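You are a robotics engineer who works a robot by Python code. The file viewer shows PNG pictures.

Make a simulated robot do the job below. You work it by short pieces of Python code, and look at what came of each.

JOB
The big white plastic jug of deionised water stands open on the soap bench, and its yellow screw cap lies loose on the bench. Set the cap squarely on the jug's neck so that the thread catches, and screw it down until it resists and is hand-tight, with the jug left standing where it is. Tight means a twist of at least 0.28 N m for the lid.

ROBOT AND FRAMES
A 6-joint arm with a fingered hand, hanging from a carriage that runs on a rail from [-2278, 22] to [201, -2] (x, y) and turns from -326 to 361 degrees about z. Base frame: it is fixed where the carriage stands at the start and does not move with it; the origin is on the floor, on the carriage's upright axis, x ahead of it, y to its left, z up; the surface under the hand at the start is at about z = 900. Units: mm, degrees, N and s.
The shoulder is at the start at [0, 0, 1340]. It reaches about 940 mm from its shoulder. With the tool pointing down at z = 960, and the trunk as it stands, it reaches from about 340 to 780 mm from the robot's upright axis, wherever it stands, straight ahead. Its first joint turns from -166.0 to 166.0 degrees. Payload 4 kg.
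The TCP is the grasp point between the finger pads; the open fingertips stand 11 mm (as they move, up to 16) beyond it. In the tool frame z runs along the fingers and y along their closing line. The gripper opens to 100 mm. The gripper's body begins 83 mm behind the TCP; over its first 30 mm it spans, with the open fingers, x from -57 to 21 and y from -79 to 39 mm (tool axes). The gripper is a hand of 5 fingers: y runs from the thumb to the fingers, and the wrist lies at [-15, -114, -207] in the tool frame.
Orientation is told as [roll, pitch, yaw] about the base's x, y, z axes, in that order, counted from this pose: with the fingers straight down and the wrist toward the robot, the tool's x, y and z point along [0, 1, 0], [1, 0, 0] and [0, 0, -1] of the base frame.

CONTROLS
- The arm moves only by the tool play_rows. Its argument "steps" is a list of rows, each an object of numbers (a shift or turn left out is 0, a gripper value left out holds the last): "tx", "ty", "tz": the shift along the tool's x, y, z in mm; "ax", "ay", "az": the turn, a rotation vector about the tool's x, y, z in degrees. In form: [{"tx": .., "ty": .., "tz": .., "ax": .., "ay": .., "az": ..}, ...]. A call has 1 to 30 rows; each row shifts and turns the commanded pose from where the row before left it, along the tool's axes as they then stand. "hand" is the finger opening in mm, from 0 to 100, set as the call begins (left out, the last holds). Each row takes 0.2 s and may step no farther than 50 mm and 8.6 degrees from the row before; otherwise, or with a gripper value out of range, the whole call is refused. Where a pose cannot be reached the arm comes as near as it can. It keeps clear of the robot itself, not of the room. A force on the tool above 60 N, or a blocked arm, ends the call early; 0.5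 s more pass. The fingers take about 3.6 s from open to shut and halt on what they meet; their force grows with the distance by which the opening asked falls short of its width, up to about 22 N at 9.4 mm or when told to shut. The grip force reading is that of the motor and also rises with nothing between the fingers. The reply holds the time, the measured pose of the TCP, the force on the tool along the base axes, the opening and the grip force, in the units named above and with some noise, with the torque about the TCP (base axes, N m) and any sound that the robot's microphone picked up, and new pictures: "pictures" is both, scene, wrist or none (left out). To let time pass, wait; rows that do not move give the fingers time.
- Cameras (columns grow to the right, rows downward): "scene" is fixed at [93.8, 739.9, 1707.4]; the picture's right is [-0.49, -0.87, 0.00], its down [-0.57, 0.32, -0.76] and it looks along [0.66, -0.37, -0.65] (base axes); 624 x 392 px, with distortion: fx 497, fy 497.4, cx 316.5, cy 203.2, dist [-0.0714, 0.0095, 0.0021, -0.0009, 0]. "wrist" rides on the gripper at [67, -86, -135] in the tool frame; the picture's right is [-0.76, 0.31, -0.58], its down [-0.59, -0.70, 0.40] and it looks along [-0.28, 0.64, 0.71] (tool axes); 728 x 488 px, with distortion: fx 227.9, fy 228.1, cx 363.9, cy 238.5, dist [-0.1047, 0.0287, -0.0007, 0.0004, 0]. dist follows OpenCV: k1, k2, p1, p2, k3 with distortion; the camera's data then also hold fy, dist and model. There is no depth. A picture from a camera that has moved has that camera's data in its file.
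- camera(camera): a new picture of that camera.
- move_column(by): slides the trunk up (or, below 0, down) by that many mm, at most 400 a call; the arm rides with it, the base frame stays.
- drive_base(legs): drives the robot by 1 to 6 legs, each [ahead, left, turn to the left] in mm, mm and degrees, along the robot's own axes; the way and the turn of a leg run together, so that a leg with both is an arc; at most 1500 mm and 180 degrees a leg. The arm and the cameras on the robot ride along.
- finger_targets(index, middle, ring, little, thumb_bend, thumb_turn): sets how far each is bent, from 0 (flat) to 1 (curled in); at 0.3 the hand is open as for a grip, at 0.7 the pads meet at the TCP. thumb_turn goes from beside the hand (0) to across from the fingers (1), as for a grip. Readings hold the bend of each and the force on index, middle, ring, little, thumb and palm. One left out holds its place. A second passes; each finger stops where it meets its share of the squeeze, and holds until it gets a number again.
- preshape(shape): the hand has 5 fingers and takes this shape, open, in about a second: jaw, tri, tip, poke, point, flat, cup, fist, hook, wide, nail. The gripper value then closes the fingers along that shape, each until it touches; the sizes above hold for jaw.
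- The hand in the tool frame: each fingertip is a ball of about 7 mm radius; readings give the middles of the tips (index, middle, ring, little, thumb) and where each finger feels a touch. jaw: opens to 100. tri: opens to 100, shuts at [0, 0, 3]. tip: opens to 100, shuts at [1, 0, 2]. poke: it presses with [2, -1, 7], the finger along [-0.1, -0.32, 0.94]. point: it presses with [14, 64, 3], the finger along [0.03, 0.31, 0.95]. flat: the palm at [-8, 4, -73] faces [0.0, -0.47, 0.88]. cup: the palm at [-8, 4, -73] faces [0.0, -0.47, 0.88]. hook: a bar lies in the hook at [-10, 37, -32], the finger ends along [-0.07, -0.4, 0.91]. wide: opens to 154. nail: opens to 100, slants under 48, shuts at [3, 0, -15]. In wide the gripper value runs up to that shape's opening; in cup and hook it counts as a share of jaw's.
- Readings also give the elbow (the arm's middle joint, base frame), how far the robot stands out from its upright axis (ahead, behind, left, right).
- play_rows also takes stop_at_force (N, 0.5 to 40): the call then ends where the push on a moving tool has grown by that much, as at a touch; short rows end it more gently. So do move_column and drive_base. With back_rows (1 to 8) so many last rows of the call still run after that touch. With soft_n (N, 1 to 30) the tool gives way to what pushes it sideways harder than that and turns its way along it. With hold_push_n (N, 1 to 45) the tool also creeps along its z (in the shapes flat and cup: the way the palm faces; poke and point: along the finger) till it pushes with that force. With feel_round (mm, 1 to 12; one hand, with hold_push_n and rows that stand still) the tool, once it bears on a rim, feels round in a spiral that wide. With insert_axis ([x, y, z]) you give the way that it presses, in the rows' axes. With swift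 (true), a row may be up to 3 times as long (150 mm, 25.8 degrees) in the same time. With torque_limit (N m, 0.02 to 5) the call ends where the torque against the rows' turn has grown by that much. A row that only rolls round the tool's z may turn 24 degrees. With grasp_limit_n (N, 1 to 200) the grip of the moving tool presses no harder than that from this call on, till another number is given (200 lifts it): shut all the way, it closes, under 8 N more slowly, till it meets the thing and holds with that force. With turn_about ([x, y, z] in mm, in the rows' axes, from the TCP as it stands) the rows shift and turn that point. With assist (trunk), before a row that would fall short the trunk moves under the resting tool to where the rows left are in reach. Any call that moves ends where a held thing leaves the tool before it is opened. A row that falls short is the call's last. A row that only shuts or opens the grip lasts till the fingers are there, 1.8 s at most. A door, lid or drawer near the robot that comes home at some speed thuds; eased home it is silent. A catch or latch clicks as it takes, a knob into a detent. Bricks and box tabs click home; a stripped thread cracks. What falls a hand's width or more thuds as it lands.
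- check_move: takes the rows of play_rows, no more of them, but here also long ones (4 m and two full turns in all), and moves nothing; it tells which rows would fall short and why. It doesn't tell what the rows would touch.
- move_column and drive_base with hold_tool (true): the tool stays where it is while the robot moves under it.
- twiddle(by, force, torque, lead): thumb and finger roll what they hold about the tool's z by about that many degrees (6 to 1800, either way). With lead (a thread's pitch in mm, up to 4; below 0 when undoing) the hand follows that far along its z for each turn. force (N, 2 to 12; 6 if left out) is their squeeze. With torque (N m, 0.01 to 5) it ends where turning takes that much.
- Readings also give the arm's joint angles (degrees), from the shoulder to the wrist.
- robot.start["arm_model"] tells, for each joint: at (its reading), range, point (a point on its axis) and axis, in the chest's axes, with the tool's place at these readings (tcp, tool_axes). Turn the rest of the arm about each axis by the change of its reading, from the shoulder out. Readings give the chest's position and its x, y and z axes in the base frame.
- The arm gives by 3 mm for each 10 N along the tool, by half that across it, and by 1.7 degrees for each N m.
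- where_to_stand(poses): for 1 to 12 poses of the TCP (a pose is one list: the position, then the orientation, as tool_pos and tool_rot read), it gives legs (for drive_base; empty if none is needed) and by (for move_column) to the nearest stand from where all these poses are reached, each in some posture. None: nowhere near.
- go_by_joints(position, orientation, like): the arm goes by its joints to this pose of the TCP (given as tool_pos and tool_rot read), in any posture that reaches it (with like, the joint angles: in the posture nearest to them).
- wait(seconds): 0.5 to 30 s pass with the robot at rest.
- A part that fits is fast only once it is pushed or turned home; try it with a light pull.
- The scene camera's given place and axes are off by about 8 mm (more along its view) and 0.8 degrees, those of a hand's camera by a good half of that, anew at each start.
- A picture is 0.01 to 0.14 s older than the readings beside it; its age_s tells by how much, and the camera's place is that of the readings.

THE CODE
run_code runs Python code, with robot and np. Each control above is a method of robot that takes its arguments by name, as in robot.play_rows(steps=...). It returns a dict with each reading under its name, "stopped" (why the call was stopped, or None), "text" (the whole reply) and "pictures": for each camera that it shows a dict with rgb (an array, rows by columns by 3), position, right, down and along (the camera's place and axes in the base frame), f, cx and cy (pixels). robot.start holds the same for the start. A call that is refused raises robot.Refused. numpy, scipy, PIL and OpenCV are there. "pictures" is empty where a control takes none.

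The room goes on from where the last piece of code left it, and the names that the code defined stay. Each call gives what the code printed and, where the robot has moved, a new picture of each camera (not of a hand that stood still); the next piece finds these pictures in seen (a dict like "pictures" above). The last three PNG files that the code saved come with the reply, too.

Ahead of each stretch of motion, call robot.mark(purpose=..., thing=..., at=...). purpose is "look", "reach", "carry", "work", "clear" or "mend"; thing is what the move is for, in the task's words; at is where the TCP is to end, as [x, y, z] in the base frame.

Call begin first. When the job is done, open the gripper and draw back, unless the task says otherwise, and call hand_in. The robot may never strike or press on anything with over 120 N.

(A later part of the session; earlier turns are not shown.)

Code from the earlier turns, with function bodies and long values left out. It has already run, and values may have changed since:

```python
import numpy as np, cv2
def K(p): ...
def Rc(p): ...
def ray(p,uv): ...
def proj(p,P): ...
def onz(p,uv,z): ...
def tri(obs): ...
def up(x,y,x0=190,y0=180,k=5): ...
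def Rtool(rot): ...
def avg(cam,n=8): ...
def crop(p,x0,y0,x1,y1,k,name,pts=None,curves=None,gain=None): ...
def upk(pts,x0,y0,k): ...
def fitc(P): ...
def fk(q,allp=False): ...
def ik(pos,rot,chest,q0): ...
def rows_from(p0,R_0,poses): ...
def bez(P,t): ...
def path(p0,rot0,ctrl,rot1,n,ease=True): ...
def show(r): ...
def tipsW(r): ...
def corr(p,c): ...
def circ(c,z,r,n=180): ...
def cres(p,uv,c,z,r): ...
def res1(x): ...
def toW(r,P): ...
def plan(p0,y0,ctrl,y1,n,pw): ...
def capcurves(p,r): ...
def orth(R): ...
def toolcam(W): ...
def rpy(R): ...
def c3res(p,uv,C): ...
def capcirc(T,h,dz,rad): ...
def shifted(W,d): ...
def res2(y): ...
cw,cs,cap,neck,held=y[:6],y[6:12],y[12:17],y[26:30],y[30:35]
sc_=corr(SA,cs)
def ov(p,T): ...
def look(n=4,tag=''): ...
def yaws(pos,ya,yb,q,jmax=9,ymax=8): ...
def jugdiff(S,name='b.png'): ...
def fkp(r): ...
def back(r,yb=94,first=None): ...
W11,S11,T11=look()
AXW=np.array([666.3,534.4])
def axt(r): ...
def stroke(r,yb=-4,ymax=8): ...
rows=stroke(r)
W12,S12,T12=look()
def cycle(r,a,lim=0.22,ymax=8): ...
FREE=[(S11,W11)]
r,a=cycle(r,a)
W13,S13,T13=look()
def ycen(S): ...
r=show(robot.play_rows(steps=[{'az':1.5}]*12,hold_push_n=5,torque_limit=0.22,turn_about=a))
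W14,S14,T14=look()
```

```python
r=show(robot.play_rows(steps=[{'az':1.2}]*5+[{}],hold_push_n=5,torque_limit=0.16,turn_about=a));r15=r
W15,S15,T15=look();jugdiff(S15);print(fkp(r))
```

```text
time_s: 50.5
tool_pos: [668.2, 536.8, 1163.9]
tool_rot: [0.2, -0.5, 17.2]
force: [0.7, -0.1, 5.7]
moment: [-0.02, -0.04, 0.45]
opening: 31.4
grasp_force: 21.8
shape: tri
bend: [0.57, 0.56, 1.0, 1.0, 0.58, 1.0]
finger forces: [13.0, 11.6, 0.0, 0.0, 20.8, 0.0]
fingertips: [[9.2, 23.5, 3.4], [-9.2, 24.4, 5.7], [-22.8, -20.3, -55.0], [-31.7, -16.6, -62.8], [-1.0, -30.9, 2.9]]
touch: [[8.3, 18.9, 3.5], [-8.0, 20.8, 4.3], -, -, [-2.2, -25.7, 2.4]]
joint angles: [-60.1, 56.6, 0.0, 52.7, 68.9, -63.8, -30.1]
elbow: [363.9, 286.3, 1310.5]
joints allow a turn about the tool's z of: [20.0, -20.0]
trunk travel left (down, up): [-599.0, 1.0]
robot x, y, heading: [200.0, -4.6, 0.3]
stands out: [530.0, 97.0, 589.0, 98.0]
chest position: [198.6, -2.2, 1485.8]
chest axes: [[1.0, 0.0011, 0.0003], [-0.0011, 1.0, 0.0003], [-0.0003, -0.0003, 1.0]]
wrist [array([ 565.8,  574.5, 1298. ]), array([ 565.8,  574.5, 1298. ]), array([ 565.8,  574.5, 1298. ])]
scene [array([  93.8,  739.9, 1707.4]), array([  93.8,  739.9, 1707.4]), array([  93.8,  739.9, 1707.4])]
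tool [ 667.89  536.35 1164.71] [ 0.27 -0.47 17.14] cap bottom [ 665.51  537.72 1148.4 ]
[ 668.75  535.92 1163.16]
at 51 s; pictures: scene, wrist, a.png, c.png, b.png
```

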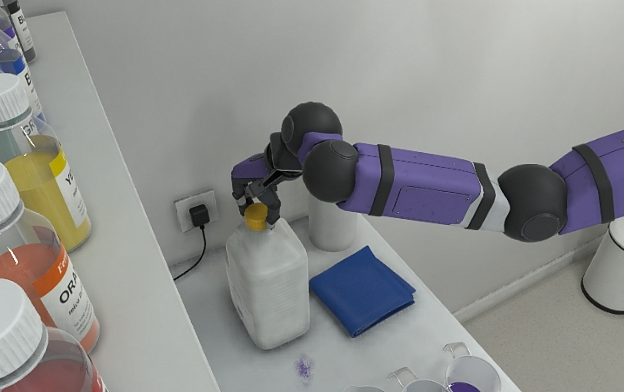

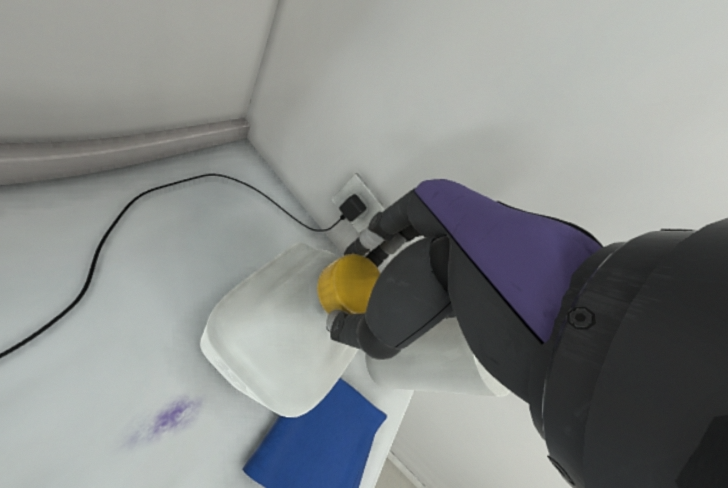

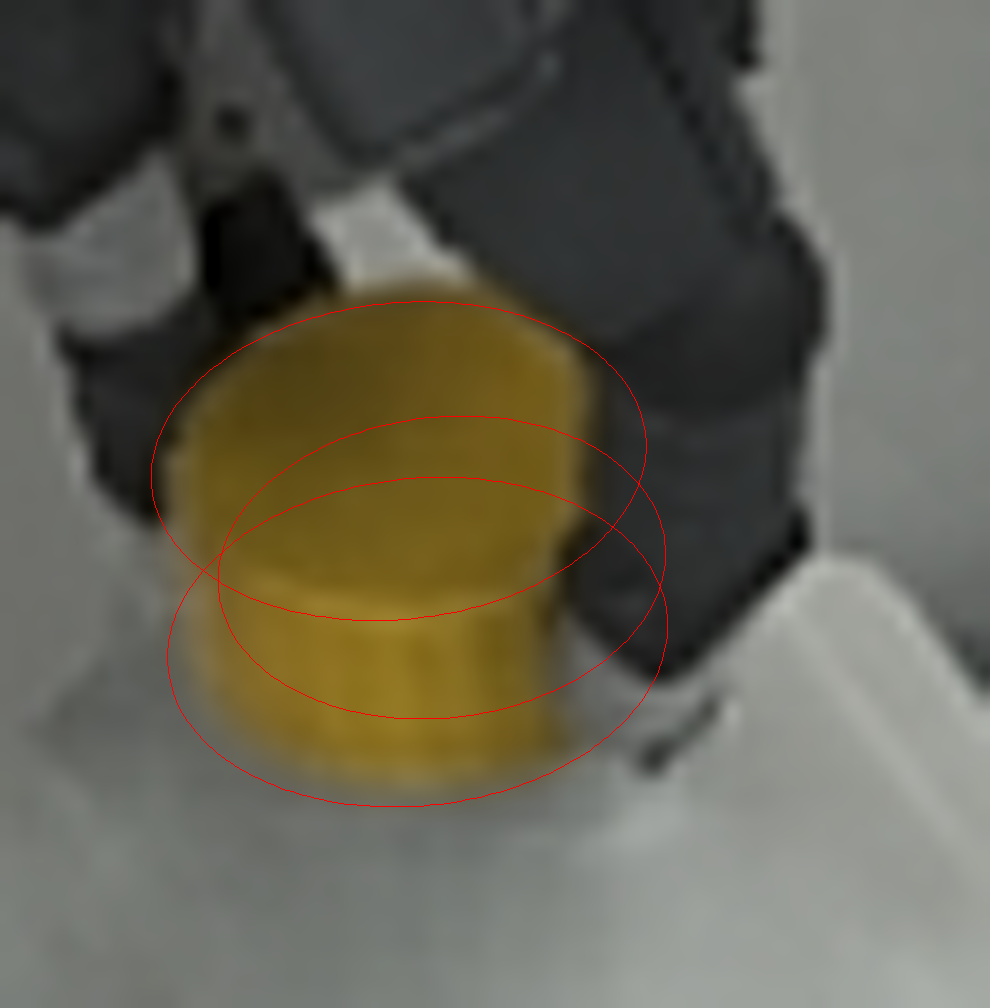

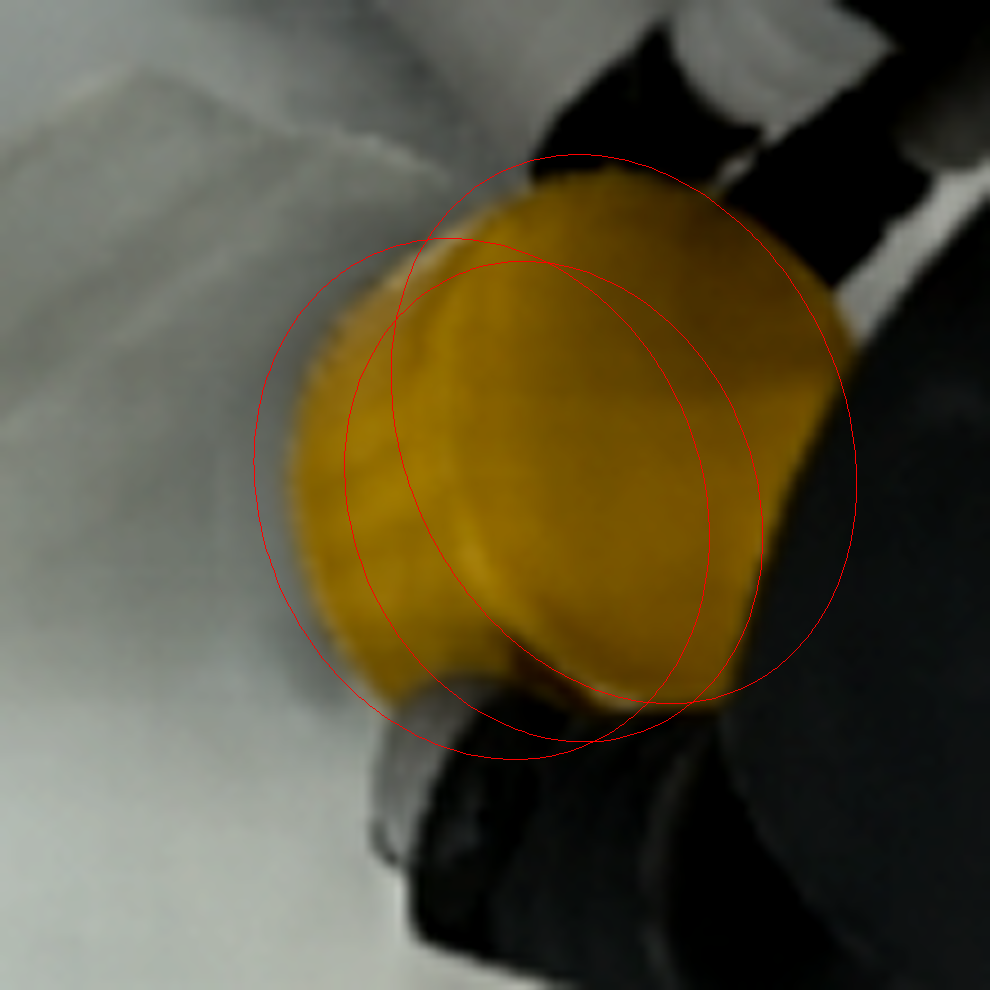

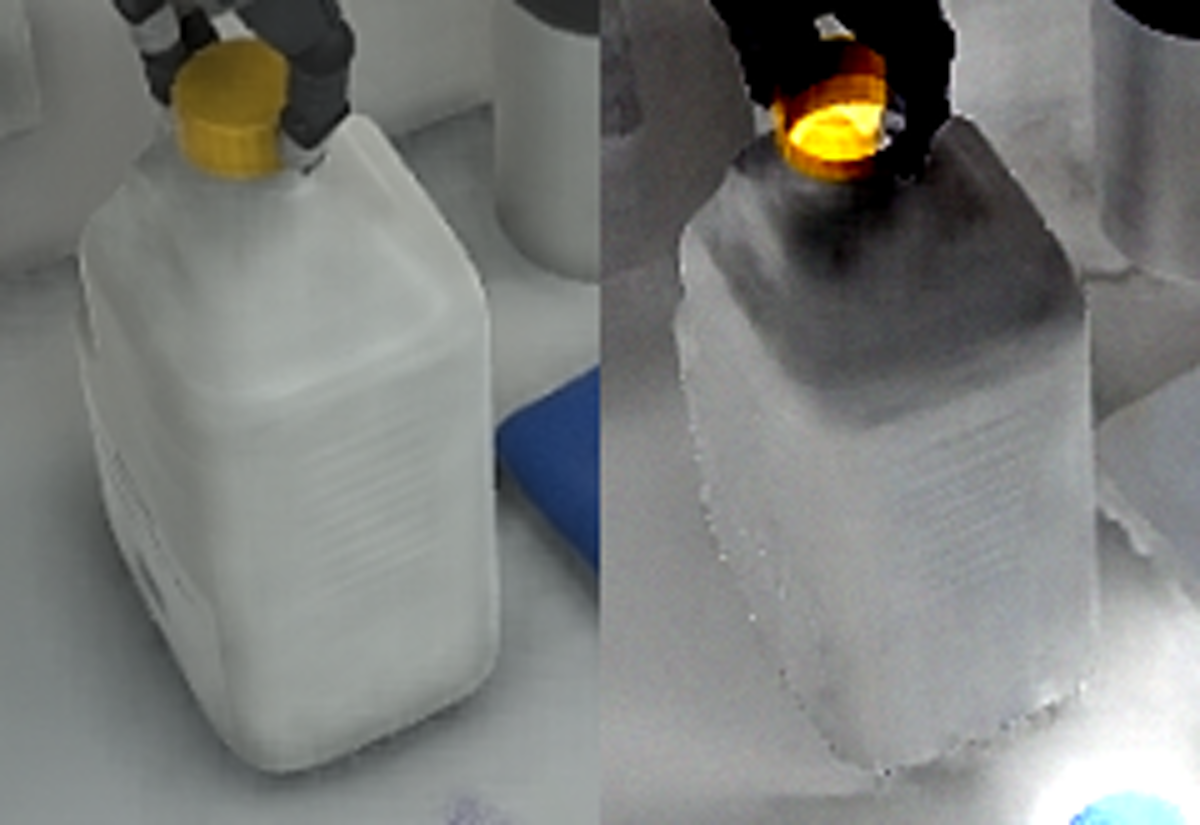

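```python
p0=fkp(r);goal=p0+[-45,-55,75]
rows=[{}]+path(p0,[0,0,17],[p0+[0,0,55],p0+[0,0,75],goal],[0,-10,17],8)
chk=robot.check_move(steps=rows)['text'];print(chk)
if chk.startswith('every row'):
    robot.mark(purpose='clear',thing='yellow screw cap',at=[float(round(v)) for v in goal])
    r=show(robot.play_rows(steps=rows,hand=72))
    WF=avg('wrist',5);SF=avg('scene',6);wf=corr(WF,cw)
    ctr=[665.5,534.9]
    cur=lambda p:[proj(p,circ(ctr,1171.5,22.6)),proj(p,circ(ctr,1149.5,23.2))]
    crop(SF,235,187,290,243,18,'a.png',curves=cur(sc_))
    u=proj(wf,[665,535,1160])[0].round().astype(int)
    crop(WF,u[0]-45,u[1]-45,u[0]+45,u[1]+45,11,'c.png',curves=cur(wf))
    jugdiff(SF);print(ycen(SF))
```

```text
would fall short: row 6, 7, 8, 9 (row 6: joint 4 at its end (1 is at the shoulder); short by 12.0 mm and 1.0 degrees; another posture of the arm reaches the last pose; with assist the robot looks for a place from which the rows are in reach)
fingertips at the last pose, as now bent (base frame): [[642.0, 495.0, 1236.0], [649.0, 478.0, 1235.0], [601.0, 449.0, 1286.0], [605.0, 440.0, 1294.0], [594.0, 470.0, 1227.0]]
at 51 s; pictures: scene, wrist
```

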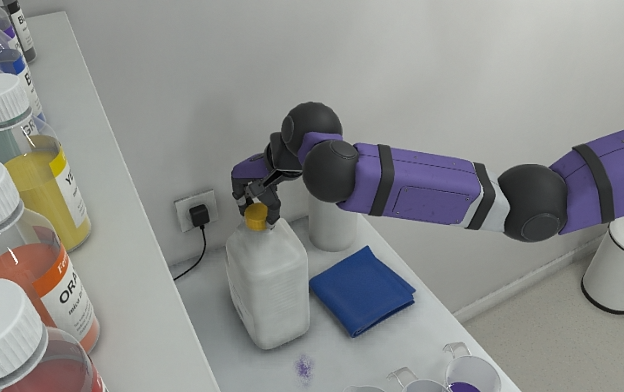

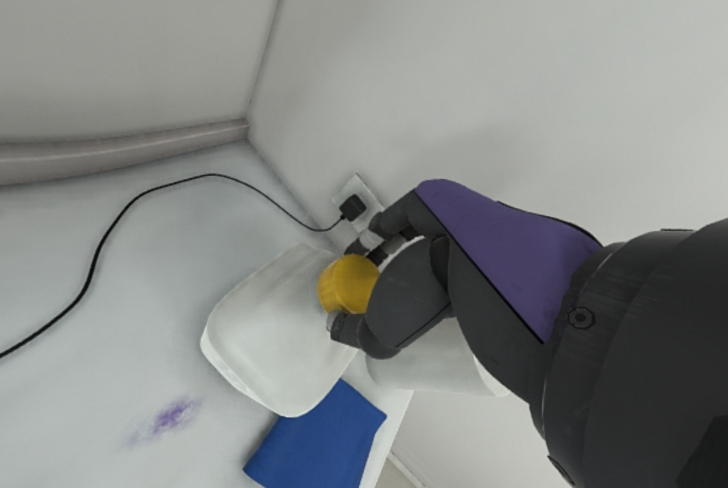

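```python
ok=None
for d,rot in (([-30,-30,90],[0,-22,28]),([-25,-20,90],[5,-25,28]),([-10,-10,90],[5,-22,25]),([0,0,85],[5,-20,20])):
    goal=p0+d
    ps=[(p0+[0,0,10],Rtool([0,0,17])),(p0+[0,0,26],Rtool([0,0,17]))]
    for t in np.linspace(0,1,6)[1:]:
        ps.append((bez([p0+[0,0,26],p0+[0,0,65],goal],t),Rtool((1-t)*np.array([0,0,17])+t*np.array(rot))))
    rows=[{}]+rows_from(p0,Rtool([0,0,17]),ps)
    chk=robot.check_move(steps=rows)['text'];print(d,rot,chk)
    if chk.startswith('every row'): ok=True;break
if ok:
    robot.mark(purpose='clear',thing='yellow screw cap',at=[float(round(v)) for v in goal])
    r=show(robot.play_rows(steps=rows,hand=72))
    WF=avg('wrist',5);SF=avg('scene',6);wf=corr(WF,cw)
    ctr=[665.5,534.9]
    cur=lambda p:[proj(p,circ(ctr,1171.5,22.6)),proj(p,circ(ctr,1149.5,23.2))]
    crop(SF,235,187,290,243,18,'a.png',curves=cur(sc_))
    u=proj(wf,[665,535,1160])[0].round().astype(int)
    crop(WF,u[0]-45,u[1]-45,u[0]+45,u[1]+45,11,'c.png',curves=cur(wf))
    jugdiff(SF);print(ycen(SF))
```

```text
[-30, -30, 90] [0, -22, 28] every row is in reach
fingertips at the last pose, as now bent (base frame): [[654.0, 523.0, 1256.0], [663.0, 507.0, 1255.0], [613.0, 465.0, 1294.0], [617.0, 457.0, 1302.0], [614.0, 491.0, 1236.0]]
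time_s: 53.4
tool_pos: [636.5, 505.2, 1252.5]
tool_rot: [0.3, -22.4, 27.3]
force: [-0.4, 0.9, -0.3]
moment: [-0.04, 0.01, -0.01]
opening: 72.1
grasp_force: 0.0
shape: tri
bend: [0.41, 0.41, 0.94, 0.96, 0.41, 0.99]
finger forces: [0.0, 0.1, 0.0, 0.0, 0.1, 0.0]
fingertips: [[8.0, 43.2, 3.0], [-8.7, 42.6, 3.8], [-23.0, -16.8, -40.3], [-32.5, -15.8, -48.9], [-0.1, -43.7, 2.8]]
joint angles: [-64.0, 42.1, 0.0, 93.5, 76.7, -58.4, -53.5]
elbow: [319.1, 248.0, 1233.7]
joints allow a turn about the tool's z of: [10.0, -20.0]
trunk travel left (down, up): [-599.0, 1.0]
robot x, y, heading: [200.0, -4.6, 0.3]
stands out: [492.0, 95.0, 544.0, 99.0]
chest position: [198.5, -2.3, 1485.8]
chest axes: [[1.0, 0.0011, 0.0001], [-0.0011, 1.0, 0.0002], [-0.0001, -0.0002, 1.0]]
wrist [array([ 492. ,  503.4, 1343.6]), array([ 492. ,  503.4, 1343.6]), array([ 492. ,  503.4, 1343.6])]
scene [array([  93.8,  739.9, 1707.4]), array([  93.8,  739.9, 1707.4]), array([  93.8,  739.9, 1707.4])]
(np.float64(258.6176732685144), np.float64(216.1011101400834), np.float64(699.4506333495733))
at 53 s; pictures: scene, wrist, a.png, c.png, b.png
```

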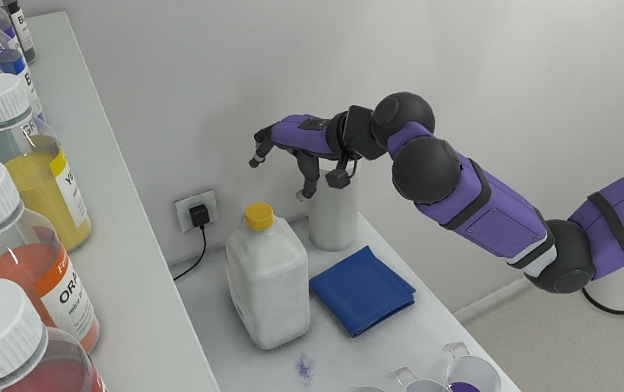

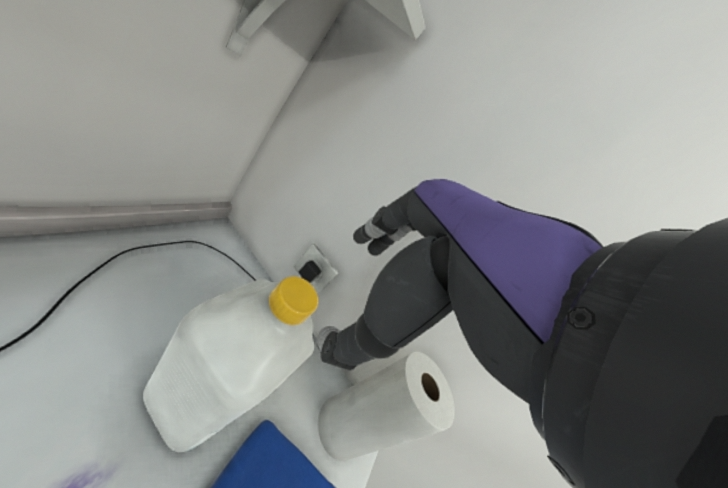

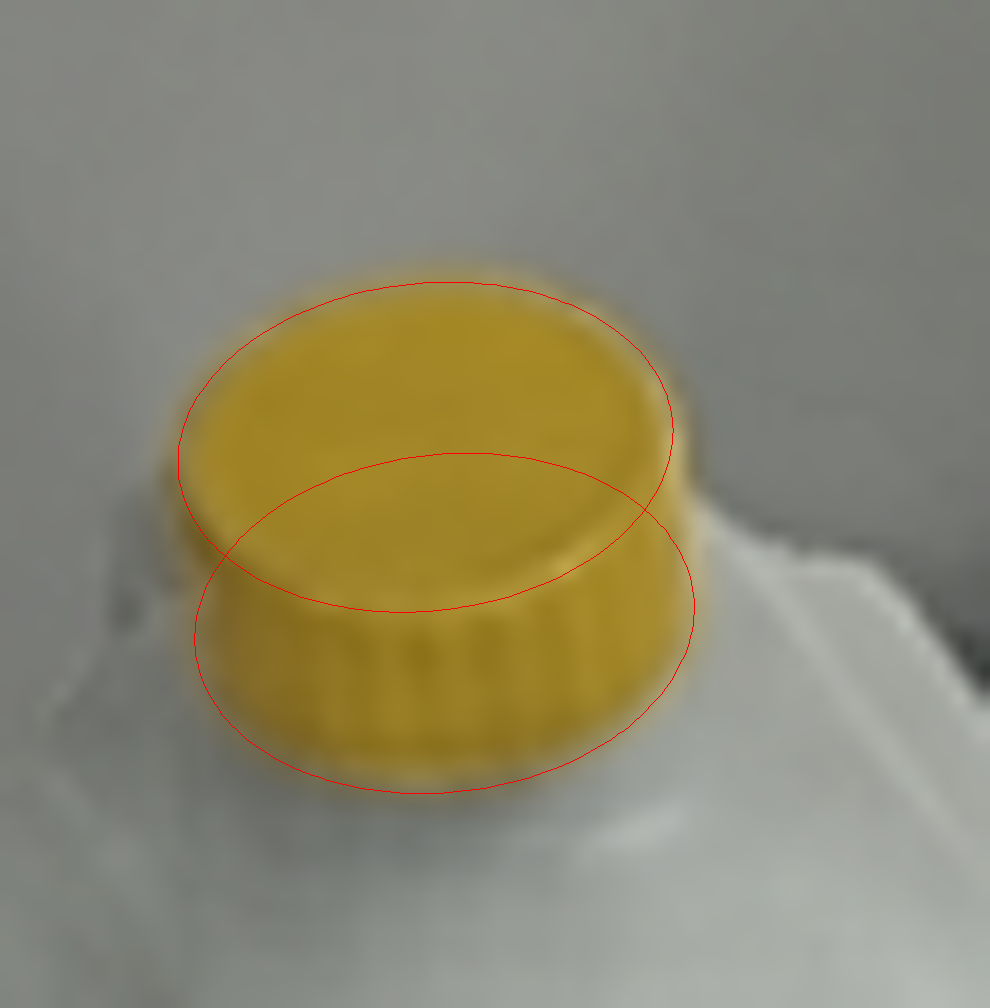

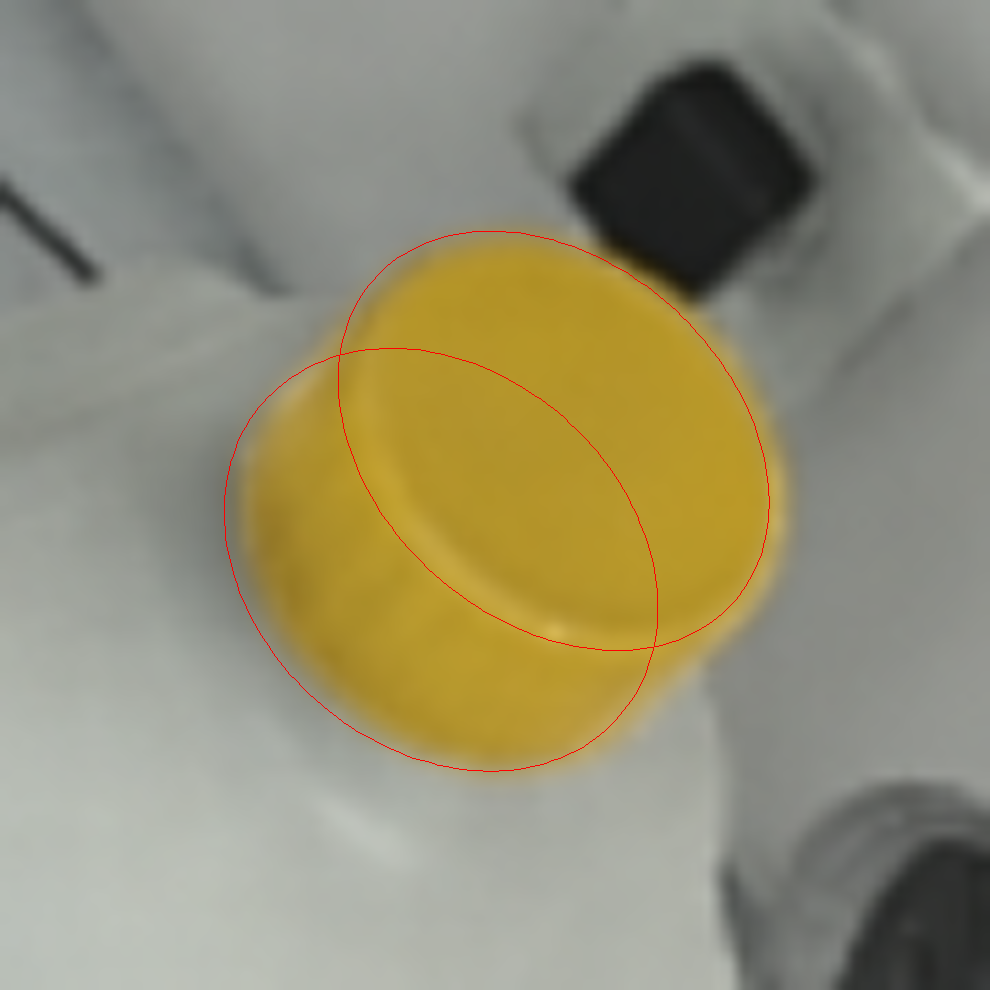

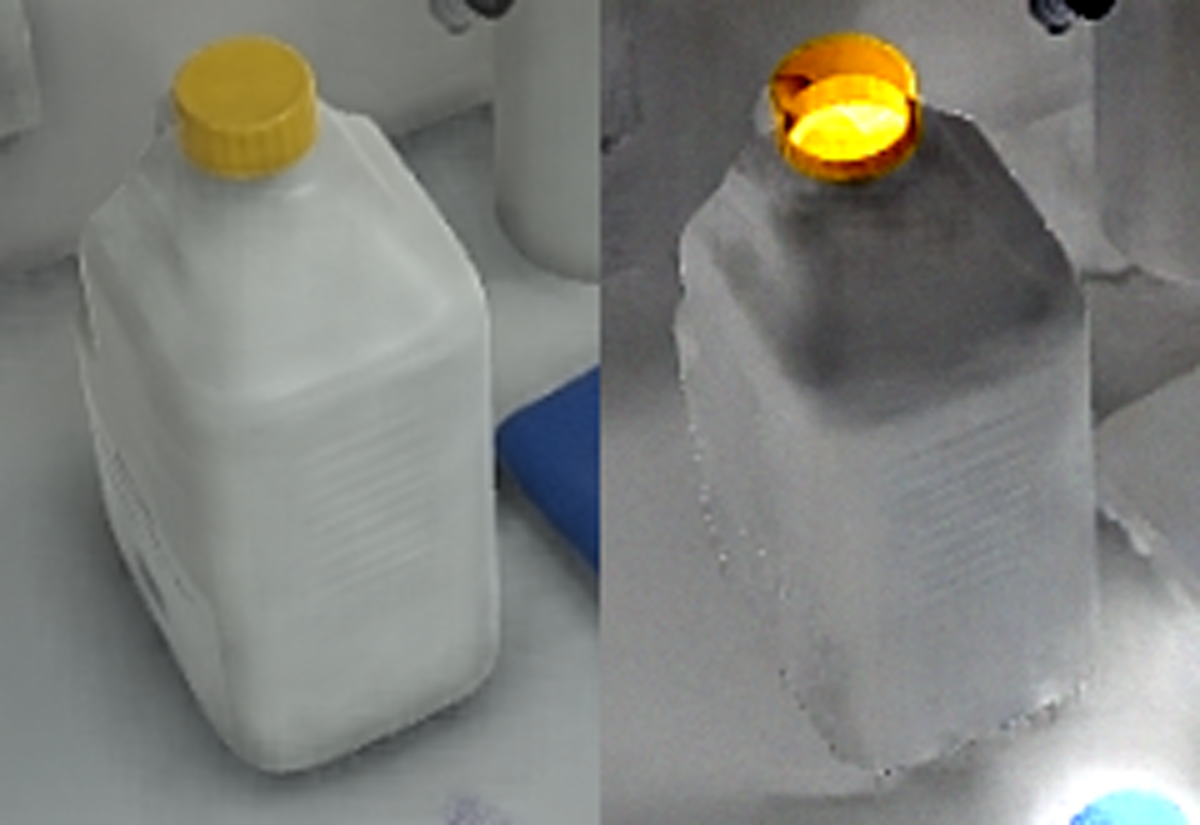

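Request:
hand_in()

```text
Handed in.
```

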